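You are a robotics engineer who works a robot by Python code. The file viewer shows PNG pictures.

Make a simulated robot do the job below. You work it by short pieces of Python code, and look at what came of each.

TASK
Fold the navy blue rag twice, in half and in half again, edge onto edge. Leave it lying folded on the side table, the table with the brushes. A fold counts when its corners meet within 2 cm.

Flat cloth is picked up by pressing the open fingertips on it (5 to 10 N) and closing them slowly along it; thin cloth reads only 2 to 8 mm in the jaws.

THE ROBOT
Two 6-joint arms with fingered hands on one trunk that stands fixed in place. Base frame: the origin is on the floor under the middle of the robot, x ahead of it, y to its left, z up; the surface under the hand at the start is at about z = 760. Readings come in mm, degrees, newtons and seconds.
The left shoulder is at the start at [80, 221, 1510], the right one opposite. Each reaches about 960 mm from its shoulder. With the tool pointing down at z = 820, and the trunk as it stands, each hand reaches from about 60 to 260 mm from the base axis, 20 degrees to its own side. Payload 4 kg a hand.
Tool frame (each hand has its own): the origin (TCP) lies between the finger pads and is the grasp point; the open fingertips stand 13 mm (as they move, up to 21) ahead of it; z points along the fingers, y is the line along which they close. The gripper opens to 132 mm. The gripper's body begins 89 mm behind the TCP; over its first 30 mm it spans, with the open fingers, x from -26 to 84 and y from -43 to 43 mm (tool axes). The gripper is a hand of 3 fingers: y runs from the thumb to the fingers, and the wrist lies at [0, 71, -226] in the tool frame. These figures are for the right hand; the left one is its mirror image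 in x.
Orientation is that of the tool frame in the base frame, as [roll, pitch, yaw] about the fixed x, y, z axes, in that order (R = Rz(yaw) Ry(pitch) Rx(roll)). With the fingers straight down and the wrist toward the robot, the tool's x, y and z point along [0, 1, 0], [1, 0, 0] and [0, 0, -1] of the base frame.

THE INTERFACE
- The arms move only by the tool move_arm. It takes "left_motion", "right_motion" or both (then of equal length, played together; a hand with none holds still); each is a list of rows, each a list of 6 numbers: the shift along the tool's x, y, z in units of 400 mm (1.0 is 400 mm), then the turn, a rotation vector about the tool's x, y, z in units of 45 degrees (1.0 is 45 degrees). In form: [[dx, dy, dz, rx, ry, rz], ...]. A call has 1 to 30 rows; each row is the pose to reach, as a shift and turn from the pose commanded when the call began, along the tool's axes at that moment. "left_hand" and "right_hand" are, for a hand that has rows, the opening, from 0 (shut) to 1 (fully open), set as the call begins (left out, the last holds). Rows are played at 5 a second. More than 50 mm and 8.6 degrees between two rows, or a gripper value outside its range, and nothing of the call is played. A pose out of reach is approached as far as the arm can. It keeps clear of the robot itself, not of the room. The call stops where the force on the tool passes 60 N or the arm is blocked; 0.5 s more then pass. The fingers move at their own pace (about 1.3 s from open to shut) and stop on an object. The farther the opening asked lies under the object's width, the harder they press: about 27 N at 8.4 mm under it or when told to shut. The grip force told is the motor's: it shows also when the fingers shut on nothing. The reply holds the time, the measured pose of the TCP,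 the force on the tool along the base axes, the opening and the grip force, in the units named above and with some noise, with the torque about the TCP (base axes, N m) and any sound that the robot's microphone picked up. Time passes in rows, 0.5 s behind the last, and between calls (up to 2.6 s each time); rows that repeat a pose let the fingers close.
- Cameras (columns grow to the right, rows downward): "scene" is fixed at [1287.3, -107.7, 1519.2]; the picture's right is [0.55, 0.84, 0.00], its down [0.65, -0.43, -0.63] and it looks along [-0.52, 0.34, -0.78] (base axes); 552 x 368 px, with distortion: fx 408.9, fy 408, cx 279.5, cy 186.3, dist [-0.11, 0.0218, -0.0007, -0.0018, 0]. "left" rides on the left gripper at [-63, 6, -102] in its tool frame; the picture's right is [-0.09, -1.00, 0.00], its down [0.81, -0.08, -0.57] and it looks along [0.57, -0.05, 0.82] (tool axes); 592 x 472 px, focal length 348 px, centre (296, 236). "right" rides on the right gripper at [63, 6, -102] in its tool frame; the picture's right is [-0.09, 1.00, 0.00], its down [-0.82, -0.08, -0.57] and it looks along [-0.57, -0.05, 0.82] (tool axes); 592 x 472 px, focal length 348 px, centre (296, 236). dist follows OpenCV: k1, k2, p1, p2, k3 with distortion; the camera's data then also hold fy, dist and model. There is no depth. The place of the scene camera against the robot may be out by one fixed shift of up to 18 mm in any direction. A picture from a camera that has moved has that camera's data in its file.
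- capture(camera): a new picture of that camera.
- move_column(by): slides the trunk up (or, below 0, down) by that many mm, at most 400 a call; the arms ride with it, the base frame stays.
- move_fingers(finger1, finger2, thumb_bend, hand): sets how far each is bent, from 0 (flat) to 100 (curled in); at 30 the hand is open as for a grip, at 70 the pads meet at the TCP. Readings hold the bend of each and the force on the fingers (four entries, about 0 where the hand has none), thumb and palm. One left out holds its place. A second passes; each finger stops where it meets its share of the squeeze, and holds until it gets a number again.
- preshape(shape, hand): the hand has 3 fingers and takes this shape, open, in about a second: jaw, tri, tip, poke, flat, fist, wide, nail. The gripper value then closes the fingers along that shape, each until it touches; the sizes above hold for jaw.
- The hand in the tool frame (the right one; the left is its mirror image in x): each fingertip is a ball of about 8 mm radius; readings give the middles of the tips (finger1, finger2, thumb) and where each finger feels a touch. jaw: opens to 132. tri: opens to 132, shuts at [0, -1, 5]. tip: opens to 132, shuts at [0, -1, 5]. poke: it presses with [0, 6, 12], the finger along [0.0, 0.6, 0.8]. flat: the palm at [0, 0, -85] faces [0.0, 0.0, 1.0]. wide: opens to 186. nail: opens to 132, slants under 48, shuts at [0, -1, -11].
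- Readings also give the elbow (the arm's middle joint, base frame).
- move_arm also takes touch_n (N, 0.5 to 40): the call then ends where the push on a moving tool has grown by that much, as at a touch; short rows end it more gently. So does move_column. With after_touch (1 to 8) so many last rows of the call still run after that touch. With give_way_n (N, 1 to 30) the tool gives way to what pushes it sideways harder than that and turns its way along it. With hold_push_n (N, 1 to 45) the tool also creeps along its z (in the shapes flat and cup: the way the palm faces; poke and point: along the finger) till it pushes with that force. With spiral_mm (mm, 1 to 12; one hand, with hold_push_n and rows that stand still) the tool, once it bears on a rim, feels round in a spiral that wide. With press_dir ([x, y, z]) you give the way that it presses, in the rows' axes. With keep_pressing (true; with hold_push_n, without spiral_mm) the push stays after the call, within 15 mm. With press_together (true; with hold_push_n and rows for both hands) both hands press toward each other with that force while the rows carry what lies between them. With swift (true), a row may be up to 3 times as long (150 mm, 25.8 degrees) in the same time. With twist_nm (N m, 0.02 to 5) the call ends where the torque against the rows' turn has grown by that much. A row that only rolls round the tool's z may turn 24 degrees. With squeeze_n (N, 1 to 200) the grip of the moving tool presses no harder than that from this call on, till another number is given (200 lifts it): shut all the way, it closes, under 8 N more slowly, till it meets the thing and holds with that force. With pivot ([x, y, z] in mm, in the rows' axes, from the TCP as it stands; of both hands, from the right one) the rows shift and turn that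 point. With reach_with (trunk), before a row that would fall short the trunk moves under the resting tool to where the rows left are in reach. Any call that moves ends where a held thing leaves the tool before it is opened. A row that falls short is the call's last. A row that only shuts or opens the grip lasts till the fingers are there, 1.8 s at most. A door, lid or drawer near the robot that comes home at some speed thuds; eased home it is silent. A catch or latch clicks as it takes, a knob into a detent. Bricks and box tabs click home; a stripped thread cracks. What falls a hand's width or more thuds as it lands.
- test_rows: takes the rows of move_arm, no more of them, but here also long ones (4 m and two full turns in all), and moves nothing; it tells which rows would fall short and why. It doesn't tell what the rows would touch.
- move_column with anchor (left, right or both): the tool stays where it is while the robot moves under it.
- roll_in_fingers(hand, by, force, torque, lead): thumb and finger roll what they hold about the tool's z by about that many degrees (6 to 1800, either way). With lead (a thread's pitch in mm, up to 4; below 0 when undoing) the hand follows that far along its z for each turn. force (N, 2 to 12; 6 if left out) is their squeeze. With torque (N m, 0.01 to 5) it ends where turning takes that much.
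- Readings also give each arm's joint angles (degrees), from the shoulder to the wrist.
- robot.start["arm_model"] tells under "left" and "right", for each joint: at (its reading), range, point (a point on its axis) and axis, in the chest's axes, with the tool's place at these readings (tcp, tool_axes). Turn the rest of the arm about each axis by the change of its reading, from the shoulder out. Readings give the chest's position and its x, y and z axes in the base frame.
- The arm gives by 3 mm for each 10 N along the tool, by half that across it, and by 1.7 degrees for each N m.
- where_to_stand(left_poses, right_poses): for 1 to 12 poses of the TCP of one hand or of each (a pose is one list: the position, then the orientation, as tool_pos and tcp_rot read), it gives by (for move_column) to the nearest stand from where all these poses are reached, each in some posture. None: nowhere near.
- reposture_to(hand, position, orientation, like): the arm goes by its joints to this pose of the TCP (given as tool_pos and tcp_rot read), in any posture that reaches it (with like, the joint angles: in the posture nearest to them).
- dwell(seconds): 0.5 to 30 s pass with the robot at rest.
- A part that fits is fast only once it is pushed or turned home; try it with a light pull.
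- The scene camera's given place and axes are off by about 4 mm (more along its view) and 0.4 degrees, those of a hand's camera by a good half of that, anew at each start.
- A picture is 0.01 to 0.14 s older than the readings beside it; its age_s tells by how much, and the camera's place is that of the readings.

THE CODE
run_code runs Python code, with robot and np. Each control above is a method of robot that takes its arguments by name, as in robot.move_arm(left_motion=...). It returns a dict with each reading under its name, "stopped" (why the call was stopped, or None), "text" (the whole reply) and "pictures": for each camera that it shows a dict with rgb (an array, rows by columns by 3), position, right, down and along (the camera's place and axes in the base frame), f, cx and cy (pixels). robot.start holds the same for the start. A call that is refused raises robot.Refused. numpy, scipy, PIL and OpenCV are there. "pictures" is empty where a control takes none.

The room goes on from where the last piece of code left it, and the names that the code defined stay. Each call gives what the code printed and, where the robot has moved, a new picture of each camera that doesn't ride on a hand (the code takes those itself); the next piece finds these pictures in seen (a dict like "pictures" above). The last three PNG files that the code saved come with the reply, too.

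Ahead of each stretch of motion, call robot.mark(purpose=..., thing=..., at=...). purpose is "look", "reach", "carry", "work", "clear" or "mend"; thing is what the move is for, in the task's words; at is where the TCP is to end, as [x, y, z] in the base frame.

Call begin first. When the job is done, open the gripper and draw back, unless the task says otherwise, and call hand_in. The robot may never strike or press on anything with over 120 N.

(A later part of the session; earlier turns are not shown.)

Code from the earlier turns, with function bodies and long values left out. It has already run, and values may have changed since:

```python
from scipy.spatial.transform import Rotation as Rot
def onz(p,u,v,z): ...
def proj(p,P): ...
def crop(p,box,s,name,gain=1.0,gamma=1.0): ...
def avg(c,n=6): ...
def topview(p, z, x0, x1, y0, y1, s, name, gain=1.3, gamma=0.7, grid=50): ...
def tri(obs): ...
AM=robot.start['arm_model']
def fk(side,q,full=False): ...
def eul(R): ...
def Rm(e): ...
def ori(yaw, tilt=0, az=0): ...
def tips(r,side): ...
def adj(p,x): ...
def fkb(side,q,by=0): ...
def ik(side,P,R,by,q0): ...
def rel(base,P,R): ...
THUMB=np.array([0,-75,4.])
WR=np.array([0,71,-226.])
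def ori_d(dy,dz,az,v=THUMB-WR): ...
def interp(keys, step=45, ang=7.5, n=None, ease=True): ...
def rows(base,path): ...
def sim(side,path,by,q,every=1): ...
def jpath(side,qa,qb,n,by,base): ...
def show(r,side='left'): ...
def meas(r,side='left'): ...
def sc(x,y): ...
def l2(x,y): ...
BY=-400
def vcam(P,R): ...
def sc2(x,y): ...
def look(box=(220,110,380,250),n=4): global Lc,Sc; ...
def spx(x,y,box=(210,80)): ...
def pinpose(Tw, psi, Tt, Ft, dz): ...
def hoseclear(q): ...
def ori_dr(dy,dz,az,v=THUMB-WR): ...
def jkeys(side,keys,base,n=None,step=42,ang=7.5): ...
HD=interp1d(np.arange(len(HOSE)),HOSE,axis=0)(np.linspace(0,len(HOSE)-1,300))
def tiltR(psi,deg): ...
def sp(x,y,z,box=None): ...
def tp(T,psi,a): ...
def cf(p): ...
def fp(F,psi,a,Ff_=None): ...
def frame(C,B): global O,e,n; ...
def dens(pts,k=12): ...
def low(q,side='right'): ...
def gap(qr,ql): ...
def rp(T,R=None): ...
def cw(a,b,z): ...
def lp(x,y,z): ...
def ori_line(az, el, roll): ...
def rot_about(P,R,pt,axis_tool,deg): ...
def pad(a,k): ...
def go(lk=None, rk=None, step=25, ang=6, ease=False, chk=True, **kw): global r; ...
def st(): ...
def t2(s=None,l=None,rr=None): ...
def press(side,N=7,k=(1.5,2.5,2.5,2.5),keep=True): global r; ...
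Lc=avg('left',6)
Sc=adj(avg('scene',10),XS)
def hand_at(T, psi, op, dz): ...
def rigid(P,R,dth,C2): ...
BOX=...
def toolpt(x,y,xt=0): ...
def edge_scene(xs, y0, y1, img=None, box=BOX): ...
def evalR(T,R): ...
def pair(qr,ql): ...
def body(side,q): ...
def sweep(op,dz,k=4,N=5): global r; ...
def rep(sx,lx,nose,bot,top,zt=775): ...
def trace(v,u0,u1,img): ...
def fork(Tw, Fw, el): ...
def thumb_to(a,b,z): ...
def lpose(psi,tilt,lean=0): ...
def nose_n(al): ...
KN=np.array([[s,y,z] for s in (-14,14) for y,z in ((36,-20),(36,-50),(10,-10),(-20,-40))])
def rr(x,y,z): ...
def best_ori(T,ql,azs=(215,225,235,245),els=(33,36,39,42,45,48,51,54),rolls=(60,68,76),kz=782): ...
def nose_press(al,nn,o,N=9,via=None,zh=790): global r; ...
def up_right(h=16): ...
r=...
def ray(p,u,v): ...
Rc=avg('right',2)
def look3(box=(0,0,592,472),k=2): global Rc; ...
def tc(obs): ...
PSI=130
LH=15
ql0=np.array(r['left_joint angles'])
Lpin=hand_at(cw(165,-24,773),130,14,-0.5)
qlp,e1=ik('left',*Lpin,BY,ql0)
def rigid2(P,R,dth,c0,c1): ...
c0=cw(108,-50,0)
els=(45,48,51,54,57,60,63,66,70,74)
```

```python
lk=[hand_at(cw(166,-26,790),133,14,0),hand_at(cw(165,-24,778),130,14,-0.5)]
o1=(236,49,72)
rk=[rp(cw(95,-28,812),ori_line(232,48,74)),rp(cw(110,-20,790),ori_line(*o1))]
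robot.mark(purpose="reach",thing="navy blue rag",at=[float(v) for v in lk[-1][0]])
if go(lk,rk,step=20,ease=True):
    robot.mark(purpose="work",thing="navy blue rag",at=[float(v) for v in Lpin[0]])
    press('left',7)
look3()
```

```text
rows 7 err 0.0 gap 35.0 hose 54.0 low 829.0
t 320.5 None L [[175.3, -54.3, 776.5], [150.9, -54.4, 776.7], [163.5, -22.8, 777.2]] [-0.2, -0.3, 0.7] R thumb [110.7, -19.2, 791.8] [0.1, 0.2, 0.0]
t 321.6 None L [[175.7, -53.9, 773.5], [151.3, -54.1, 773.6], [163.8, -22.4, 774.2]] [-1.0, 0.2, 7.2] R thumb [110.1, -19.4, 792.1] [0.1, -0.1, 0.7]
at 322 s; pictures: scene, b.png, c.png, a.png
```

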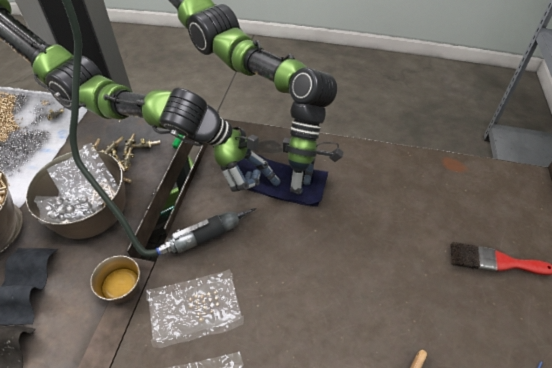

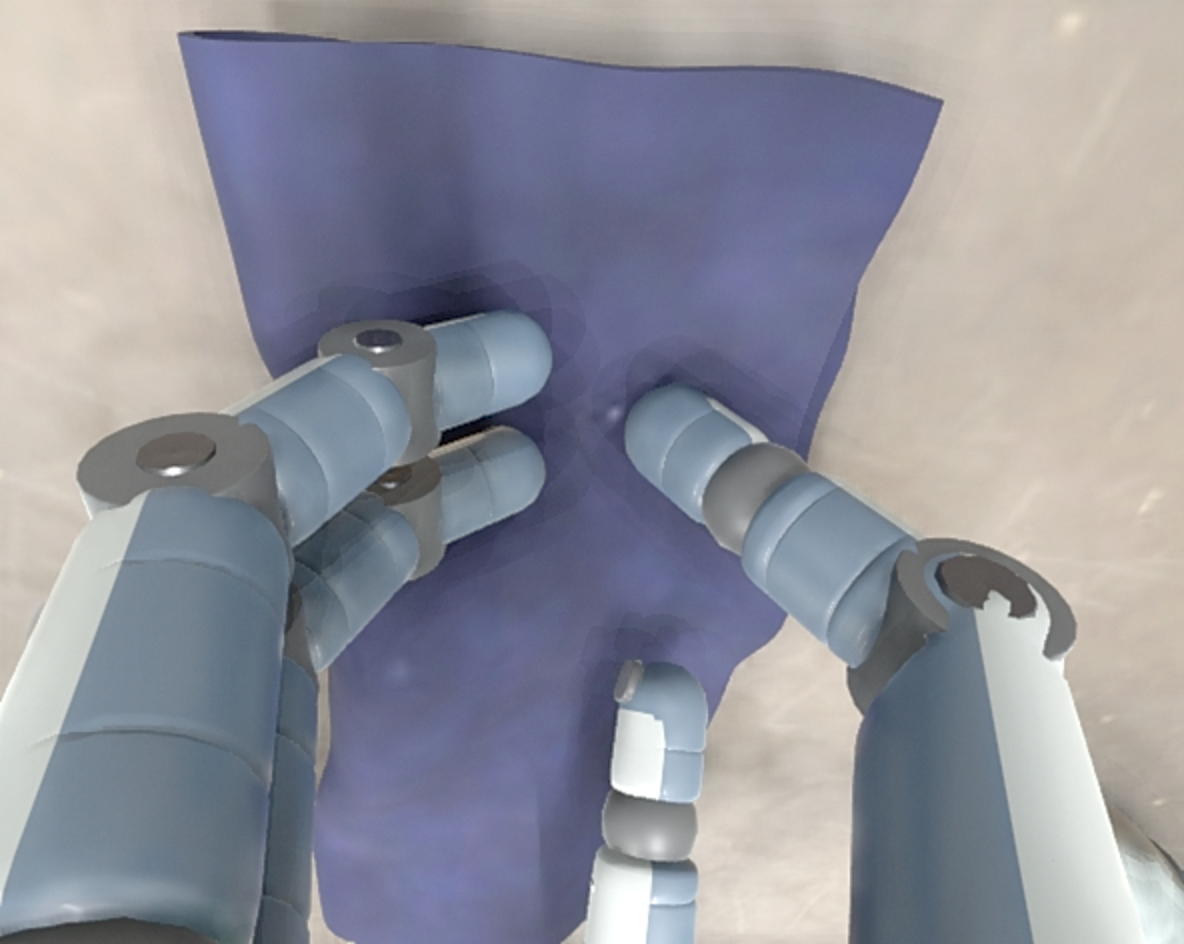

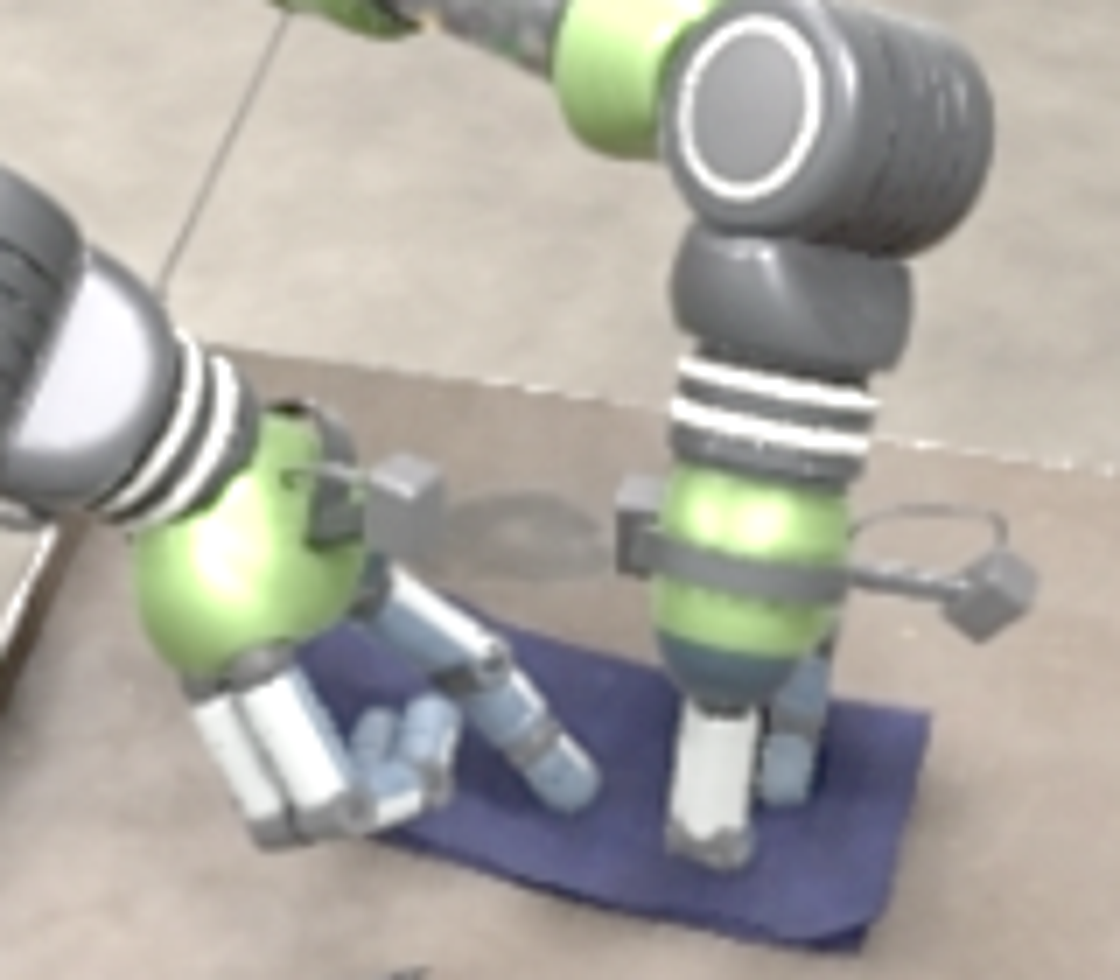

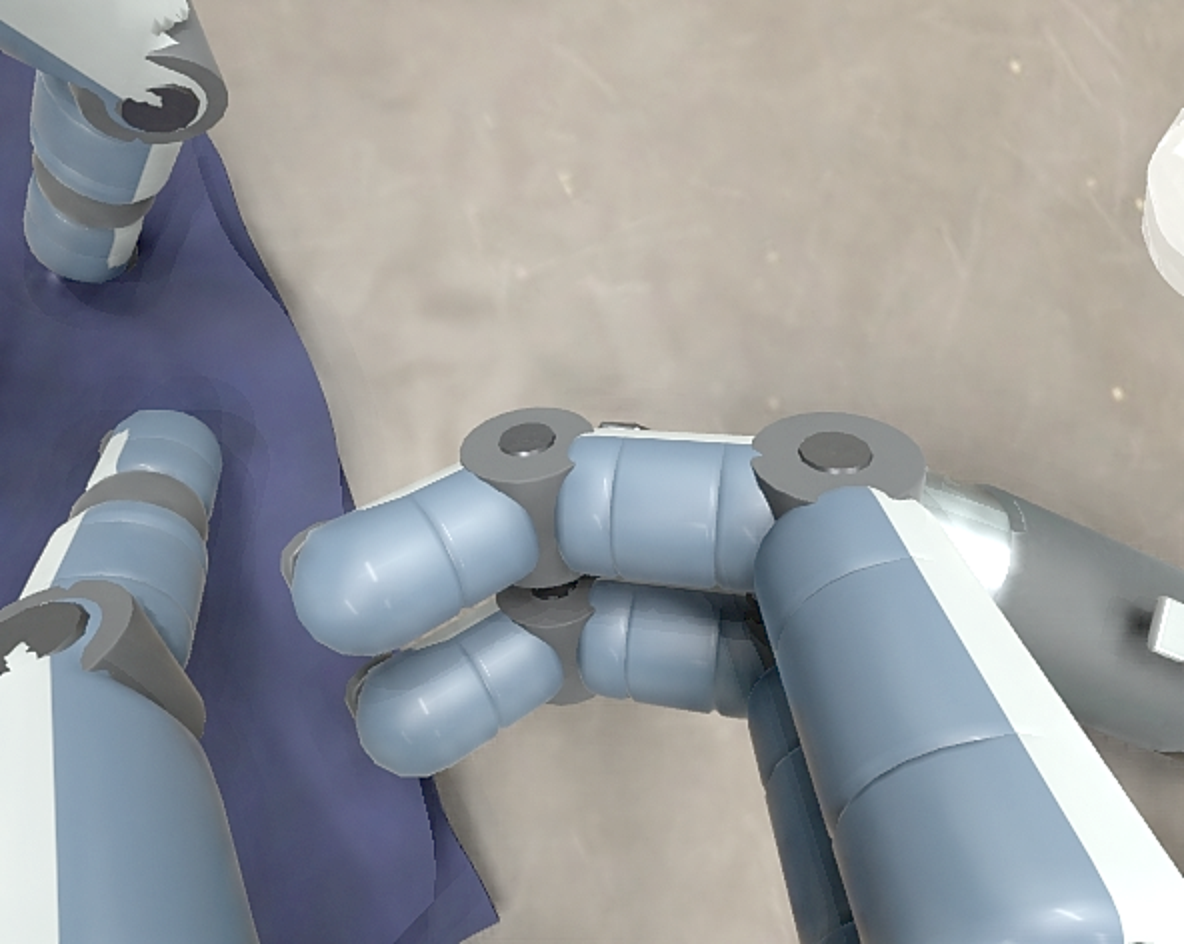

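```python
robot.mark(purpose="work",thing="navy blue rag",at=[float(v) for v in rp(cw(20,-20,774),ori_line(229,58,66))[0]])
go(rk=[rp(cw(108,-20,775),ori_line(*o1))],step=8)
P,R=meas(r,'right'); T0=tips(r,'right')[2]; z=T0[2]
keys=[rp(cw(70,-20,z),ori_line(233,53,69)),rp(cw(20,-19,z),ori_line(229,58,66))]
go(rk=keys,step=9,ease=True,hold_push_n=1.5,press_dir=(R.T@np.array([0,0,-1.])).tolist(),keep_pressing=True)
look3()
```

```text
rows 3 err 0.0 gap 32.0 hose 55.0 low 885.0
t 322.8 None L [[175.7, -54.2, 773.9], [152.1, -54.3, 773.0], [163.8, -22.7, 774.6]] [-0.2, 0.8, 7.7] R thumb [108.8, -20.3, 772.9] [0.5, -1.0, 0.6]
rows 14 err 0.0 gap 34.0 hose 59.0 low 818.0
t 326.1 None L [[175.8, -54.1, 773.8], [152.3, -54.3, 774.0], [164.0, -22.6, 774.5]] [0.4, 0.3, 7.5] R thumb [17.8, -19.0, 774.1] [-0.3, 0.7, 0.0]
at 326 s; pictures: scene, b.png, c.png, a.png
```

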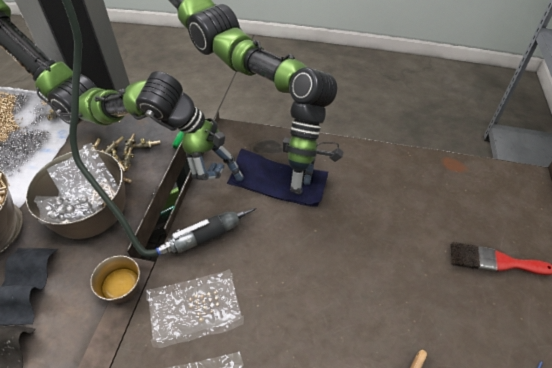

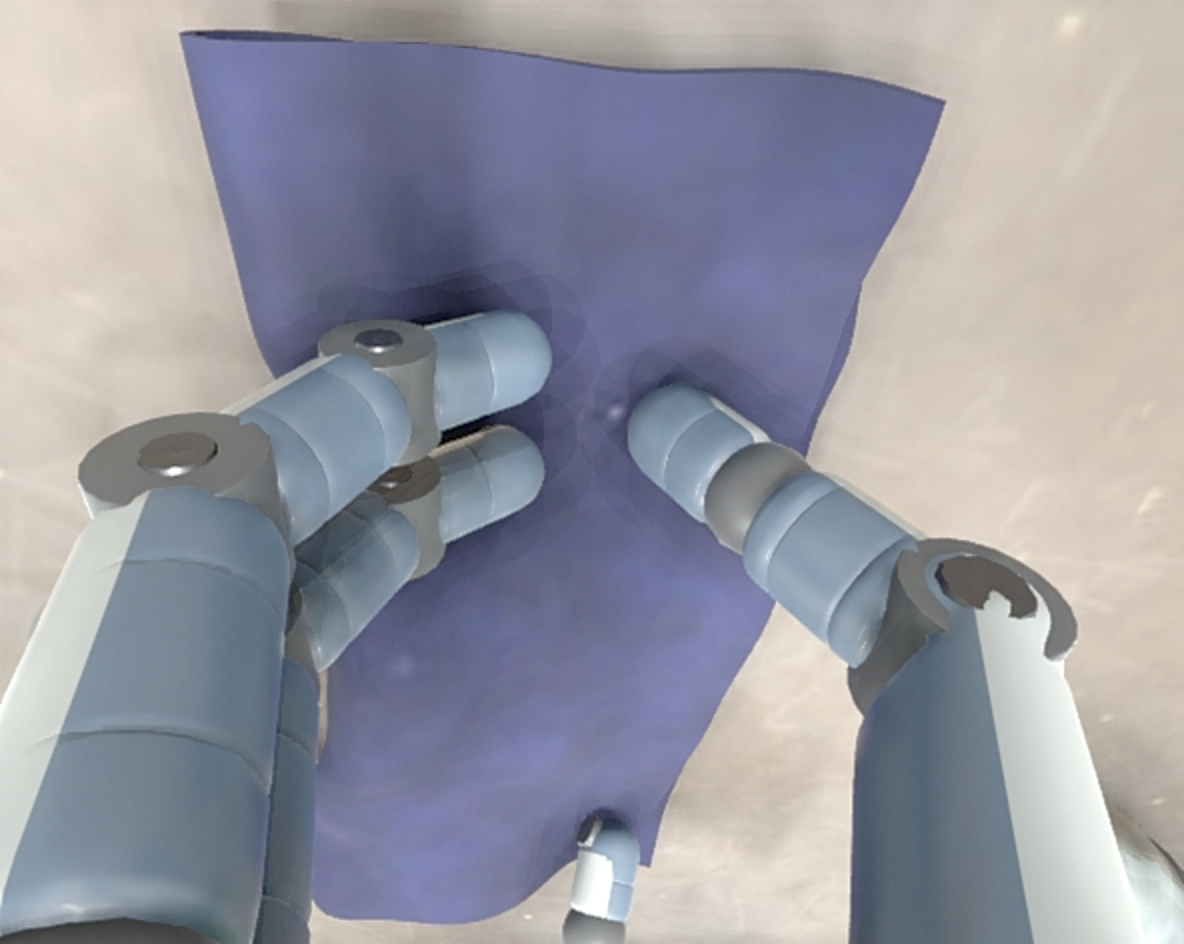

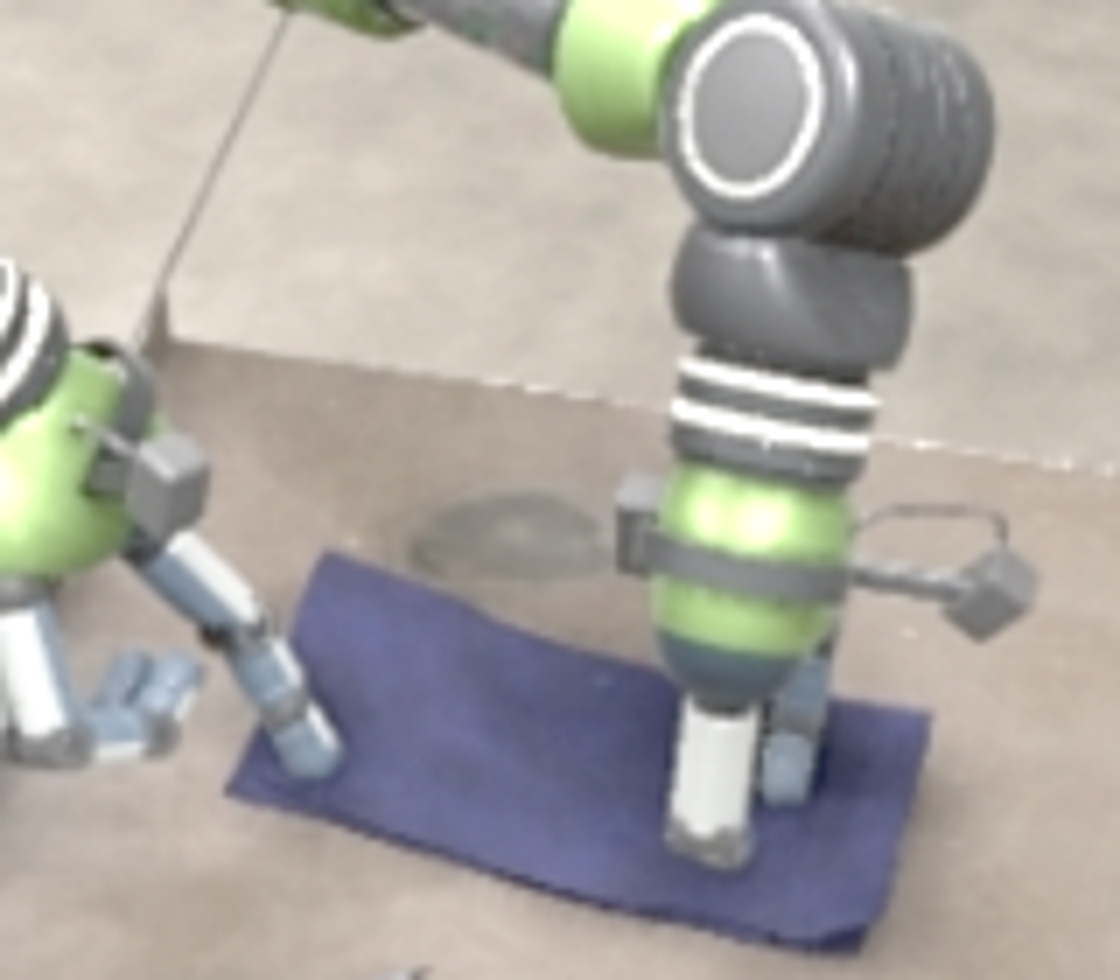

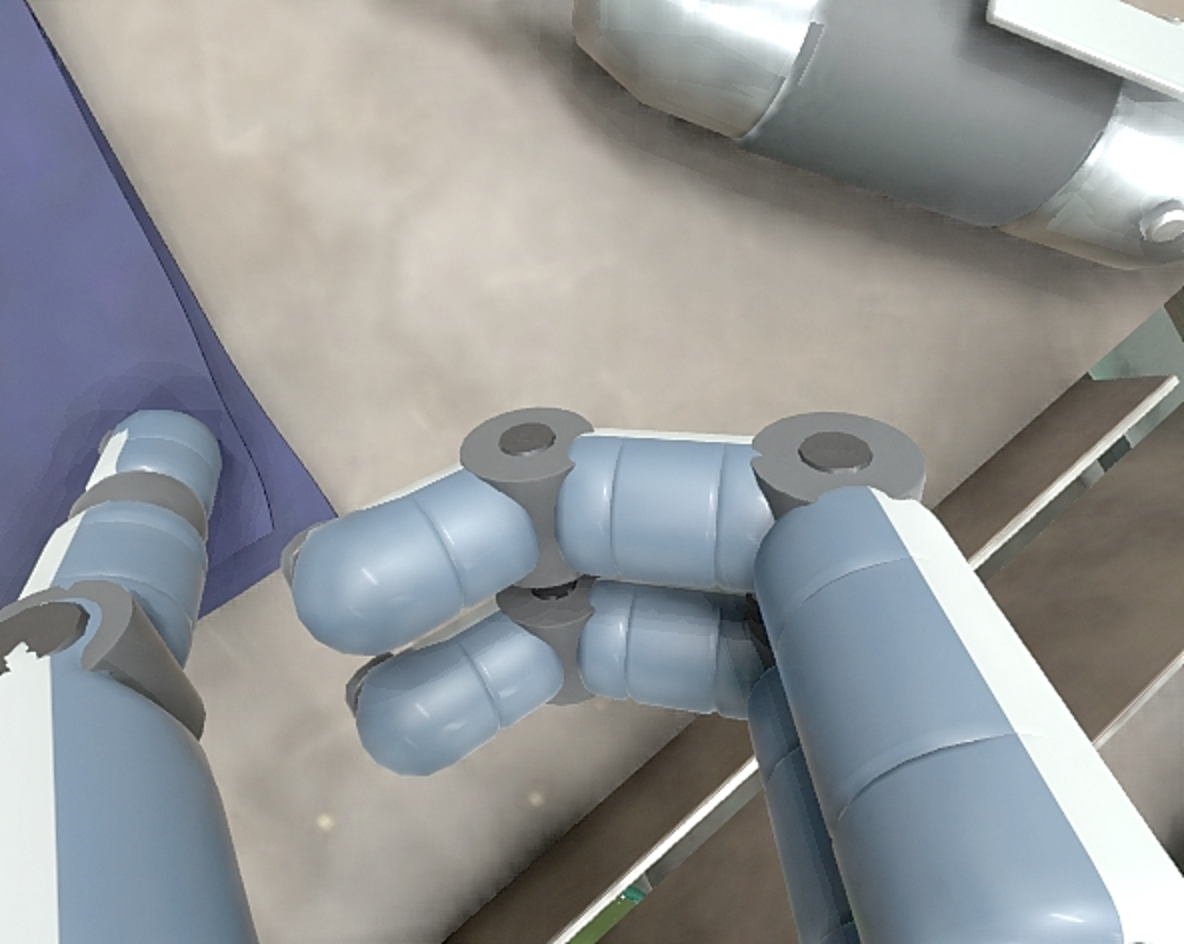

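```python
print('D',rr(272,530,769),rr(272,530,773),'C',t2(s=(226,795),l=(651,866)), 'NR',t2(s=(325,550),l=(315,905)))
print('B',cf(sp(860,952,766)),'A',t2(s=(885,918),l=(943,102)),'NL',t2(s=(932,714),l=(182,34)))
Lp=meas(r,'left'); T0=tips(r,'right')[2]; c1=(730,246)
def turn_path(K=10,dth=44):
    pl=[];pr=[]
    for i in range(1,K+1):
        s=i/K; c=c0[:2]+(np.array(c1)-c0[:2])*s
        pl.append(rigid2(*Lp,dth*s,c0,c)); T=rigid2(T0,np.eye(3),dth*s,c0,c)[0]
        pr.append(rp(T,ori_line(229,58,66)))
    return pl,pr
pl,pr=turn_path()
ql=np.array(r['left_joint angles']); qr=np.array(r['right_joint angles'])
for a,b in zip(pl,pr):
    ql,e1=ik('left',*a,BY,ql); qr,e2=ik('right',*b,BY,qr); print(a[0].round(),(b[0]+b[1]@THUMB).round(),round(e1,1),round(e2,1),gap(qr,ql),low(qr),hoseclear(qr)[0],ql[-1].round())
print((pr[-1][0]+KN@pr[-1][1].T).round())
```

```text
D [-5.00e-01 -1.69e+01  7.69e+02] [-5.00e-01 -1.59e+01  7.73e+02] C ([-6.3, -3.7, 765.1], 2.2) NR ([-5.9, -106.5, 783.4], 1.8)
B [217.2   1.5 766. ] A ([221.2, -1.2, 783.5], 2.3) NL ([217.6, -97.6, 776.0], 0.8)
[815. 280. 779.] [725. 163. 774.] 0.0 0.0 110 817 61 125.0
[808. 283. 779.] [727. 160. 774.] 0.0 0.0 112 818 57 130.0
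[801. 287. 779.] [730. 157. 774.] 0.0 0.0 114 819 55 136.0
[794. 289. 779.] [733. 155. 774.] 0.0 0.0 116 820 52 140.0
[787. 292. 779.] [736. 153. 774.] 0.0 0.0 117 822 50 145.0
[779. 294. 779.] [739. 152. 774.] 0.0 0.0 119 824 49 150.0
[771. 296. 779.] [742. 151. 774.] 0.0 0.0 120 827 48 154.0
[763. 298. 779.] [745. 151. 774.] 0.0 0.0 119 829 47 159.0
[755. 300. 779.] [749. 152. 774.] 0.0 0.0 118 832 47 163.0
[747. 301. 779.] [752. 153. 774.] 0.0 0.0 117 835 47 167.0
[[750.  47. 818.]
 [734.  51. 842.]
 [750.  70. 802.]
 [728. 102. 819.]
 [773.  56. 831.]
 [756.  60. 856.]
 [773.  79. 816.]
 [750. 111. 832.]]
at 326 s; pictures: none, as the robot has not moved
```

```python
robot.mark(purpose="work",thing="navy blue rag",at=[float(v) for v in pl[-1][0]])
press('right',5,k=(0.7,1.2,1.2))
go(pl,pr,step=7,ang=3.5,ease=True,hold_push_n=5)
look3()
```

```text
t 327.3 None L [[175.8, -54.3, 773.8], [152.3, -54.5, 774.0], [163.9, -22.8, 774.5]] [1.5, -0.8, 7.4] R thumb [18.6, -20.6, 772.5] [-0.1, -0.8, 5.8]
rows 16 err 0.0 gap 108.0 hose 47.0 low 815.0
t 331.0 None L [[119.7, -123.9, 773.2], [102.6, -107.8, 773.5], [133.0, -93.0, 773.9]] [0.6, -2.2, 4.9] R thumb [31.1, 9.2, 773.1] [-0.7, 0.0, 1.8]
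at 331 s; pictures: scene, b.png, c.png, a.png
```

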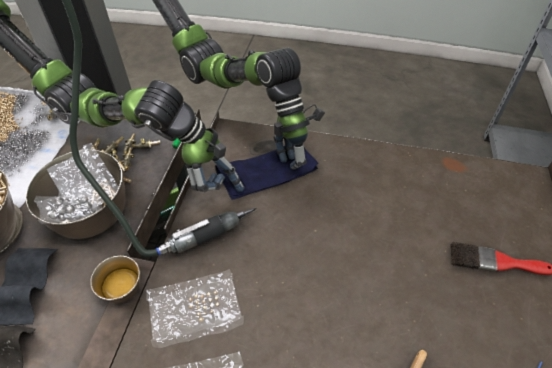

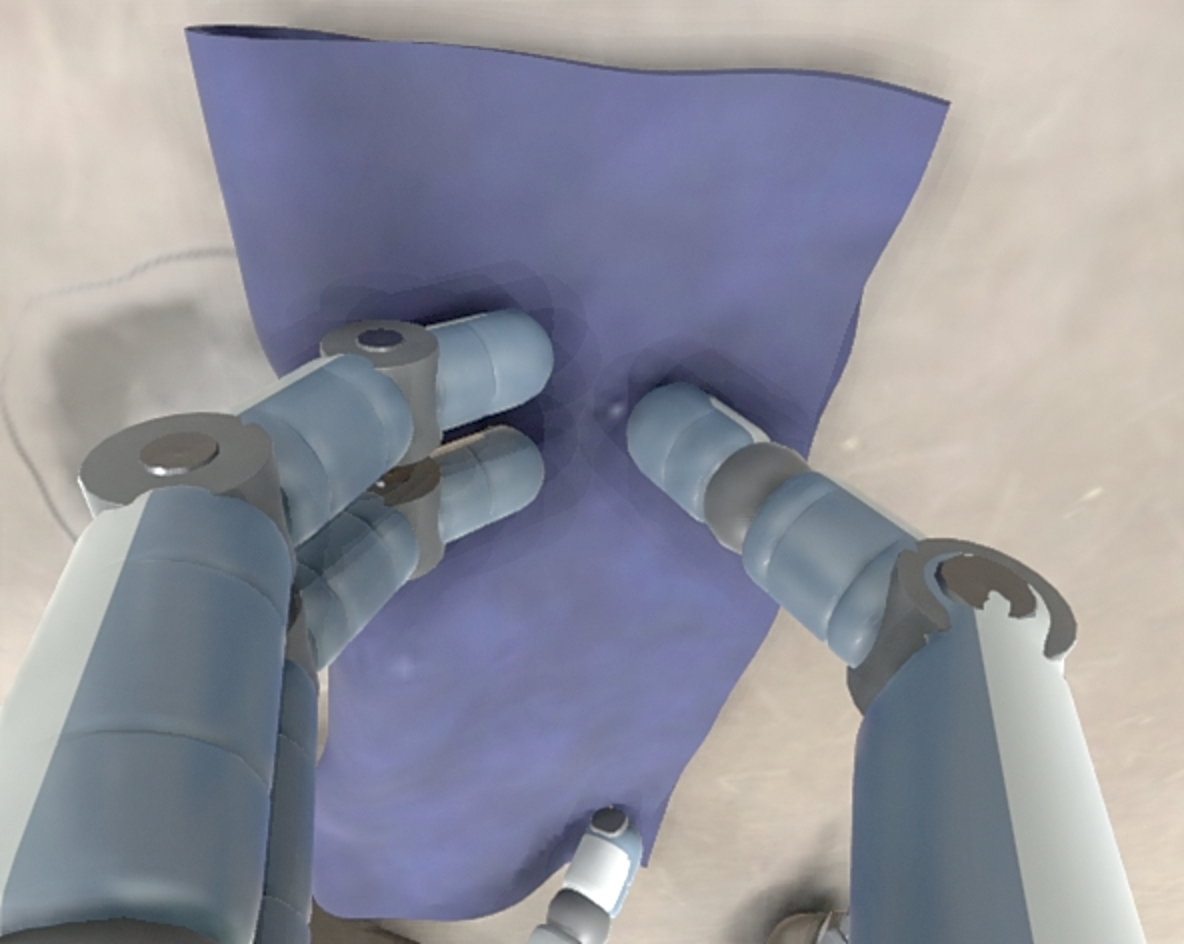

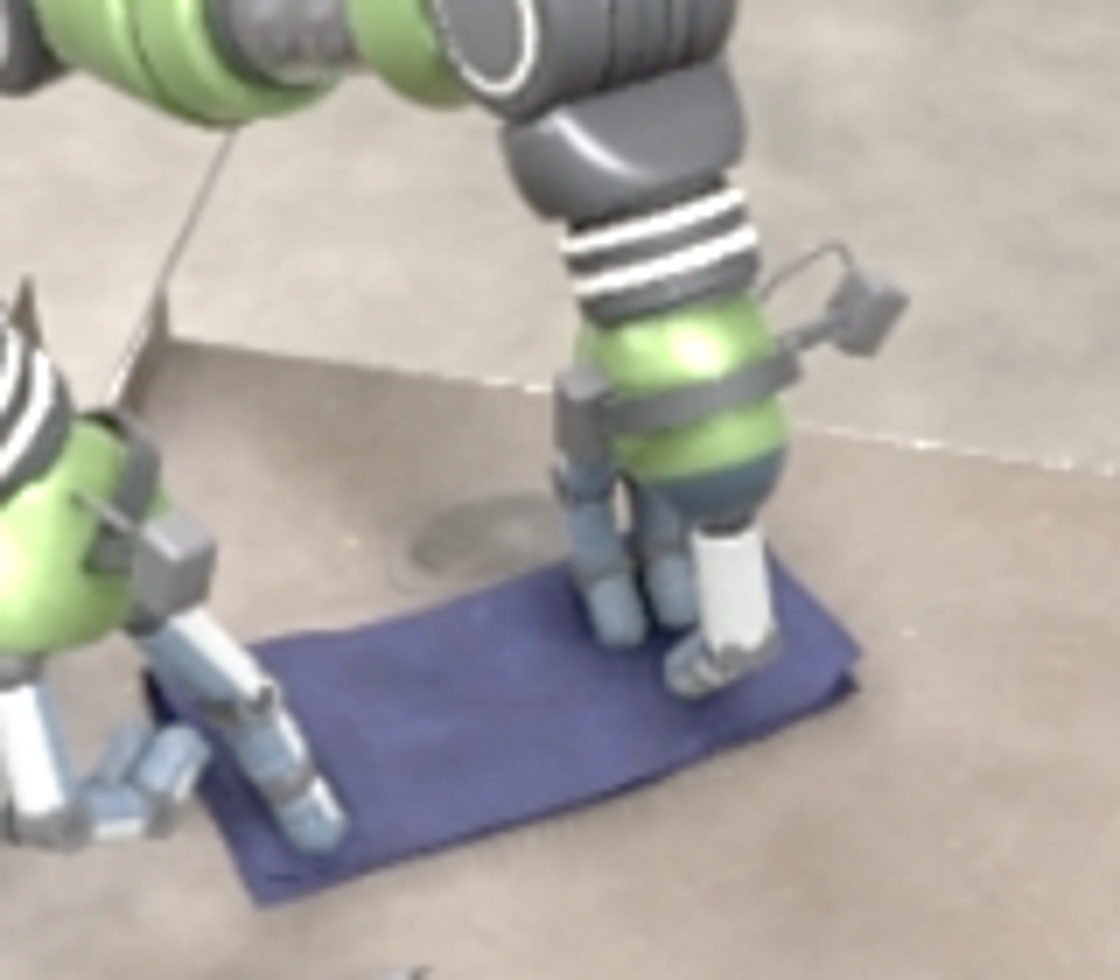

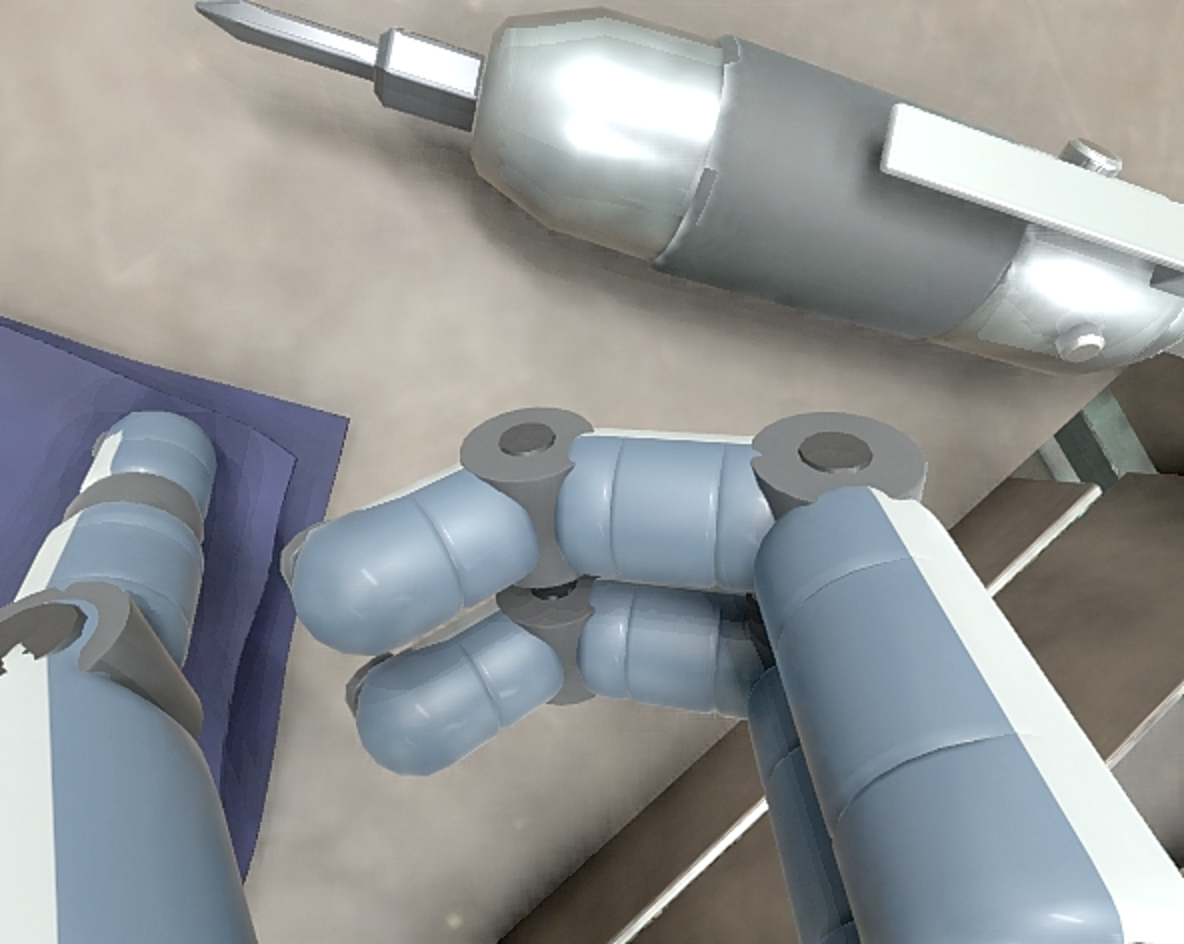

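```python
Cw=tri([(Sc,*spx(258,908,BOX[:2])),(Lc,*l2(648,866)),(Rc,*l2(348,418))]); print(Cw)
Bw=sp(860,688,767)
frame([Cw[0][0],Cw[0][1],0],Bw)
print('D',t2(s=(262,880),rr=(296,458)),'A',t2(s=(862,652),l=(950,103)),'NL',lp(187,29,776),'NR',t2(s=(143,672),l=(314,900)))
print('right edge bottom',[rr(x,y,765).tolist() for x,y in [(348,418),(325,520),(295,625),(270,760),(245,880)]])
print('hem scene',[cf(sp(x,y,772)).tolist() for x,y in [(255,645),(340,630),(430,605),(500,583),(565,558)]])
print('free edge scene',[cf(sp(x,y,766)).tolist() for x,y in [(330,890),(450,848),(550,815),(650,780),(760,738)]])
print('hem left',[lp(x,y,772).tolist() for x,y in [(187,29),(215,150),(245,285),(278,375),(325,680),(318,770)]])
print('speck',lp(617,410,767),'speck2',lp(402,665,772))
st(); print('air tool edge',[onz(Rc,*l2(x,y),783).round().tolist() for x,y in [(197,8),(472,160),(655,266),(930,340),(1080,372)]])
```

```text
(array([762.8, 125.8, 764.9]), [1.7, 2.1, 1.6])
axis 81.5 C [762.8 125.8   0. ] B [796.  347.9 767. ] [224.6  -0.  767. ]
D ([7.1, -10.2, 762.8], 2.2) A ([226.0, -4.7, 780.4], 0.6) NL [ 220.1 -101.5  776. ] NR ([-4.1, -102.4, 780.7], 2.5)
right edge bottom [[1.5, 0.5, 765.0], [0.5, -20.6, 765.0], [0.7, -42.6, 765.0], [-1.6, -70.5, 765.0], [-3.2, -95.5, 765.0]]
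hem scene [[37.6, -102.6, 772.0], [67.5, -96.8, 772.0], [101.2, -94.9, 772.0], [128.2, -94.5, 772.0], [154.7, -96.2, 772.0]]
free edge scene [[23.2, 5.6, 766.0], [66.3, 5.7, 766.0], [102.5, 6.6, 766.0], [139.8, 6.7, 766.0], [182.6, 5.4, 766.0]]
hem left [[219.6, -103.6, 772.0], [205.0, -102.5, 772.0], [185.1, -101.2, 772.0], [169.4, -97.9, 772.0], [87.3, -96.7, 772.0], [48.4, -101.9, 772.0]]
speck [168.1 -38.3 767. ] speck2 [ 95.7 -78.2 772. ]
t 331.0 None L [[180.6, -57.5, 773.2], [157.1, -56.7, 773.5], [170.1, -25.5, 773.9]] [0.6, -2.2, 4.9] R thumb [26.1, -16.2, 773.1] [-0.7, 0.0, 1.8]
air tool edge [[827.0, 156.0, 783.0], [813.0, 109.0, 783.0], [800.0, 73.0, 783.0], [796.0, 9.0, 783.0], [795.0, -32.0, 783.0]]
at 331 s; pictures: none, as the robot has not moved
```

```python
AX=81.5
ql0=np.array(r['left_joint angles']); qr0=np.array(r['right_joint angles'])
def lq(al,z,nn=-48,R=None):
    R=ori(AX) if R is None else R
    return ik('left',cw(al,nn,z),R,BY,[8,45,0,73,10,-81,80])
LH=9
for al,z in [(20,777),(45,777),(60,830),(90,865),(130,865),(165,835),(185,780)]:
    q,e1=lq(al,z); print((al,z),q.round(),round(e1,1),fkb('left',q,BY)[2][3].round())
    for T in [(130,-87)]:
        b=best_ori(cw(*T,772),q,azs=(195,205,215,225,235,245),els=(20,25,30,35,40,45,50,55),rolls=(45,60,76,90)); print('    ',T,b)
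```

```text
(20, 777) [   0.   52.    0.   60.   43. -112.   98.] 0.0 [398. 222. 909.]
     (130, -87) [(-32, 245, 55, 45, 848, 787), (-33, 245, 55, 90, 848, 811), (-35, 245, 50, 90, 827, 807)]
(45, 777) [   2.   53.    0.   59.   43. -113.   96.] 0.0 [400. 234. 913.]
     (130, -87) [(-28, 235, 55, 60, 835, 794), (-30, 245, 55, 60, 848, 794), (-33, 235, 55, 76, 835, 802)]
(60, 830) [   3.   58.    0.   57.   45. -116.   99.] 10.7 [415. 241. 941.]
     (130, -87) [(-13, 225, 55, 76, 828, 802), (-17, 225, 55, 90, 828, 811), (-21, 235, 55, 76, 835, 802)]
(90, 865) [   6.   64.    0.   49.   45. -116.   97.] 25.1 [432. 257. 981.]
     (130, -87) [(9, 225, 55, 90, 828, 811), (9, 225, 55, 45, 828, 787), (8, 225, 55, 76, 828, 802)]
(130, 865) [   9.   69.    0.   41.   43. -116.   91.] 24.1 [ 437.  279. 1008.]
     (130, -87) [(24, 225, 55, 45, 828, 787), (23, 245, 50, 90, 827, 807), (20, 225, 55, 90, 828, 811)]
(165, 835) [  12.   67.    0.   40.   42. -116.   86.] 12.1 [431. 296. 997.]
     (130, -87) [(49, 225, 55, 45, 828, 787), (42, 235, 55, 45, 835, 787), (36, 215, 55, 60, 828, 794)]
(185, 780) [  14.   63.    0.   39.   40. -113.   80.] 0.0 [420. 304. 973.]
     (130, -87) [(40, 245, 55, 45, 848, 787), (40, 245, 50, 60, 827, 788), (40, 235, 55, 45, 835, 787)]
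at 331 s; pictures: none, as the robot has not moved
```

```python
BY0=BY
for BY in (-340,-310,-280):
    print('BY',BY)
    for al,z in [(20,777),(45,777),(60,840),(90,885),(130,900),(170,885),(185,840),(185,778)]:
        q,e1=lq(al,z)
        b=best_ori(cw(130,-87,772),q,azs=(205,215,225,235,245),els=(30,35,40,45,50,55),rolls=(60,76,90)) if al in (20,90,130,185) else ''
        print('  ',(al,z),q.round()[[3,5,6]],round(e1,1),b[:2])
BY=BY0
print(HD[::max(1,len(HD)//12)].round())
```

```text
BY -340
   (20, 777) [  55. -107.   93.] 0.0 [(-17, 225, 40, 76, 822, 787), (-20, 225, 45, 76, 836, 792)]
   (45, 777) [  53. -107.   91.] 0.0 
   (60, 840) [  58. -114.   95.] 0.0 
   (90, 885) [  54. -116.   95.] 11.5 [(40, 215, 40, 90, 821, 798), (40, 215, 40, 76, 821, 787)]
   (130, 900) [  45. -116.   91.] 17.0 [(60, 215, 40, 90, 821, 798), (57, 245, 30, 90, 822, 789)]
   (170, 885) [  40. -116.   85.] 8.5 
   (185, 840) [  39. -113.   80.] 0.0 [(68, 245, 35, 90, 832, 793), (68, 245, 30, 90, 822, 789)]
   (185, 778) [  29. -105.   74.] 0.0 [(40, 245, 50, 60, 875, 788), (40, 245, 45, 90, 858, 803)]
BY -310
   (20, 777) [  52. -103.   90.] 0.0 [(-4, 215, 30, 90, 826, 789), (-8, 215, 35, 90, 836, 793)]
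   (45, 777) [  50. -104.   88.] 0.0 
   (60, 840) [  55. -111.   92.] 0.0 
   (90, 885) [  56. -116.   93.] 0.0 [(53, 215, 30, 90, 826, 789), (46, 205, 30, 90, 832, 789)]
   (130, 900) [  49. -116.   90.] 6.7 [(75, 215, 30, 90, 826, 789), (73, 205, 30, 90, 832, 789)]
   (170, 885) [  44. -115.   84.] 0.0 
   (185, 840) [  35. -110.   77.] 0.0 [(68, 245, 35, 90, 860, 793), (68, 245, 30, 90, 851, 789)]
   (185, 778) [ 12. -97.  67.] 0.1 [(40, 245, 50, 60, 902, 788), (40, 245, 45, 90, 885, 803)]
BY -280
   (20, 777) [  47. -100.   87.] 0.0 [(3, 205, 30, 90, 862, 789), (-4, 215, 30, 90, 856, 789)]
   (45, 777) [  45. -100.   84.] 0.0 
   (60, 840) [  52. -108.   90.] 0.0 
   (90, 885) [  54. -113.   91.] 0.0 [(60, 205, 30, 90, 862, 789), (53, 215, 30, 90, 856, 789)]
   (130, 900) [  50. -115.   88.] 0.0 [(75, 205, 30, 90, 862, 789), (71, 215, 30, 90, 856, 789)]
   (170, 885) [  41. -112.   81.] 0.0 
   (185, 840) [  29. -106.   74.] 0.0 [(68, 245, 35, 90, 889, 793), (68, 245, 30, 90, 878, 789)]
   (185, 778) [ 12. -94.  65.] 7.0 [(36, 245, 50, 60, 931, 788), (36, 245, 45, 90, 914, 803)]
[[ 803.  -92.  784.]
 [ 754. -106.  811.]
 [ 716. -115.  842.]
 [ 682. -123.  872.]
 [ 649. -129.  901.]
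 [ 618. -129.  936.]
 [ 591. -118.  975.]
 [ 580. -104.  999.]
 [ 572.  -83. 1049.]
 [ 570.  -62. 1102.]
 [ 570.  -44. 1155.]
 [ 570.  -34. 1338.]]
at 331 s; pictures: none, as the robot has not moved
```

```python
import linecache
ks=[k for k in linecache.cache if not k.startswith('/') or 'tmp' in k]
print(len(ks),ks[:3],ks[-3:])
hits=[k for k in ks if len(linecache.cache[k])==4 and any('squeeze_n=7' in l for l in linecache.cache[k][2])]
print(hits)
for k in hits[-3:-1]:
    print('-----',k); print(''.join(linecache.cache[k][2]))
```

```text
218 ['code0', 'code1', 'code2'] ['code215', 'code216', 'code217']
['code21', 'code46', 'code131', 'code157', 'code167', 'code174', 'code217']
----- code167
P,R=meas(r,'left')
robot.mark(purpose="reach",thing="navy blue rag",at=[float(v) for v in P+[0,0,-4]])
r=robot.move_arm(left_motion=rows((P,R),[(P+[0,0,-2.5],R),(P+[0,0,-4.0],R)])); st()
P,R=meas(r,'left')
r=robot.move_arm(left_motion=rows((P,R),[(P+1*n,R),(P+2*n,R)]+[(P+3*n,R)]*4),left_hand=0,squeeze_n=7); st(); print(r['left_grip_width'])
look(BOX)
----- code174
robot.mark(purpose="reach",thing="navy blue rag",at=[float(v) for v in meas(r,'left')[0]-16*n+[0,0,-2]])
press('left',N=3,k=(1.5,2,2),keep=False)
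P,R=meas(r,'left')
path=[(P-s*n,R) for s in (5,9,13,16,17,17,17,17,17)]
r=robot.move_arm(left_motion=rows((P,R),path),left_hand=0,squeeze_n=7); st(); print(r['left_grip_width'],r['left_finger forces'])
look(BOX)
at 331 s; pictures: none, as the robot has not moved
```

```python
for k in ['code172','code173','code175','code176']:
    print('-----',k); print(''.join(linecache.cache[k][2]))
BY=-320; LH=32
Lg=hand_at(cw(-14,-48,769),AX,48,5); qg,e1=ik('left',*Lg,BY,[0,52,0,55,43,-105,92]); print(qg.round(),e1)
for T in [(100,-140,805),(90,-150,800),(70,-160,810),(120,-125,795)]:
    print(T,best_ori(cw(*T),qg,azs=(195,205,215,225,235),els=(20,25,30,35,40),rolls=(76,90),kz=790))
LH=9
for al,z in [(70,850),(100,870),(140,870),(185,800)]:
    q,e1=lq(al,z); print((al,z),round(e1,1),best_ori(cw(130,-87,772),q,azs=(185,195,205,215),els=(20,25,30,35),rolls=(90,100),kz=778))
BY=BY0; LH=15
```

```text
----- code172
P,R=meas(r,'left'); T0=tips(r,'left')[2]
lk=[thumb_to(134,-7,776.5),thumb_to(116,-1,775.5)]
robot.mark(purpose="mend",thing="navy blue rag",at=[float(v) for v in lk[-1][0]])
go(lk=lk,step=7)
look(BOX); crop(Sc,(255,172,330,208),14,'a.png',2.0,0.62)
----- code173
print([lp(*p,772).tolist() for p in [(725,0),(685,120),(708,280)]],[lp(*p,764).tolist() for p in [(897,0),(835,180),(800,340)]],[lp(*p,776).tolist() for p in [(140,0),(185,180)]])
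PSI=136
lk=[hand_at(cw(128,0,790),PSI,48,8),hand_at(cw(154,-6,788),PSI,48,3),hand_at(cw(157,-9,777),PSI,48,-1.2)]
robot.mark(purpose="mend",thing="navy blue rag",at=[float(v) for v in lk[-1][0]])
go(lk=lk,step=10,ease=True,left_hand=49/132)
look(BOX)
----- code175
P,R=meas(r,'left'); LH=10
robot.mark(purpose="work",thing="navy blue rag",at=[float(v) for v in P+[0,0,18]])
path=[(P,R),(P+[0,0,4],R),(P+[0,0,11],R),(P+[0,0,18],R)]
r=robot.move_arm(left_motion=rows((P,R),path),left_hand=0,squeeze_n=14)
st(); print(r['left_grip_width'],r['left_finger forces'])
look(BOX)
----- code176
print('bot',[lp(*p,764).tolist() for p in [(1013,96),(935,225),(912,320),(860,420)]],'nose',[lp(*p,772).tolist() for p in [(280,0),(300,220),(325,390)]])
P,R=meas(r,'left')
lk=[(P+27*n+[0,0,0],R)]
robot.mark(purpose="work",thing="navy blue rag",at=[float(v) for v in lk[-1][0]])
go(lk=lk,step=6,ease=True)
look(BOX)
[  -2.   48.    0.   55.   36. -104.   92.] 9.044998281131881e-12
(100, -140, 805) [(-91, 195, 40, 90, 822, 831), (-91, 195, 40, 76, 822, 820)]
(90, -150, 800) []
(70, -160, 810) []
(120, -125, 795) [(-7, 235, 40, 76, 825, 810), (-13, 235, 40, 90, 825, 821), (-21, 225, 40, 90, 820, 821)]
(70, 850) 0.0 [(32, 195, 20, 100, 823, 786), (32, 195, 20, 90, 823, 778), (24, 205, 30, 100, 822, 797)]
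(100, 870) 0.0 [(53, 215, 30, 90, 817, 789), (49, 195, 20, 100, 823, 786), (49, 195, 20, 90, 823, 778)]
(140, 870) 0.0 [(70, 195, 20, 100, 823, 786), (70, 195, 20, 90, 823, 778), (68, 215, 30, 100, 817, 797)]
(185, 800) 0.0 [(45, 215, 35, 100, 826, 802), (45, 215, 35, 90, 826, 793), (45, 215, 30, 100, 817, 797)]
at 331 s; pictures: none, as the robot has not moved
```

```python
BY=-280; LH=32
qg,e1=ik('left',*Lg,BY,[0,52,0,55,43,-105,92]); print(qg.round(),e1)
res=[]
for al in (40,70,100,130):
  for nn in (-125,-150,-180):
    for z in (785,810):
      for az in (195,205,215,225,235):
        for el in (18,24,30,36):
          R_=ori_line(az,el,92); P_,_=rp(cw(al,nn,z),R_); q,e2=ik('right',P_,R_,BY,qr0)
          if e2<1 and low(q)>=816 and hoseclear(q)[0]>27 and (P_+KN@R_.T)[:,2].min()>=785:
              res.append((gap(q,qg),al,nn,z,az,el,low(q),hoseclear(q)[0]))
res.sort(reverse=True)
for x in res[:25]: print(x)
print([x for x in res if x[1]>=100][:8])
BY=BY0; LH=15
```

```text
[ -2.  48.   0.  49.  35. -99.  88.] 1.4350193125118973e-12
(43, 130, -180, 785, 235, 18, 817, 186)
(42, 130, -150, 785, 215, 18, 823, 240)
(42, 100, -125, 785, 205, 18, 824, 245)
(41, 130, -150, 785, 225, 18, 822, 204)
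(41, 100, -125, 785, 215, 18, 819, 210)
(40, 130, -180, 785, 215, 18, 816, 260)
(40, 100, -150, 785, 205, 18, 818, 261)
(39, 130, -125, 785, 215, 18, 829, 224)
(37, 70, -125, 785, 205, 24, 818, 218)
(37, 70, -125, 785, 195, 18, 822, 238)
(36, 40, -125, 785, 215, 36, 820, 140)
(34, 130, -125, 785, 205, 18, 833, 255)
(34, 100, -150, 785, 235, 18, 817, 152)
(34, 100, -150, 785, 225, 24, 817, 176)
(34, 70, -150, 785, 195, 18, 817, 251)
(33, 100, -150, 785, 215, 24, 817, 215)
(32, 130, -180, 785, 235, 24, 821, 177)
(32, 100, -125, 785, 215, 24, 823, 198)
(31, 70, -125, 785, 215, 30, 820, 169)
(31, 40, -150, 785, 235, 36, 819, 87)
(30, 130, -180, 785, 225, 24, 818, 214)
(30, 40, -125, 785, 195, 24, 816, 211)
(29, 130, -150, 785, 225, 24, 826, 194)
(29, 130, -150, 785, 205, 18, 828, 272)
(28, 130, -150, 785, 235, 18, 826, 170)
[(43, 130, -180, 785, 235, 18, 817, 186), (42, 130, -150, 785, 215, 18, 823, 240), (42, 100, -125, 785, 205, 18, 824, 245), (41, 130, -150, 785, 225, 18, 822, 204), (41, 100, -125, 785, 215, 18, 819, 210), (40, 130, -180, 785, 215, 18, 816, 260), (40, 100, -150, 785, 205, 18, 818, 261), (39, 130, -125, 785, 215, 18, 829, 224)]
at 331 s; pictures: none, as the robot has not moved
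```

```python
crop(Sc,(40,90,230,260),6,'a.png',1.3,0.62)
S0=robot.start['pictures']['scene']
crop(S0,(40,90,230,260),6,'b.png',1.3,0.62)
```

```text
at 331 s; pictures: a.png, b.png
```

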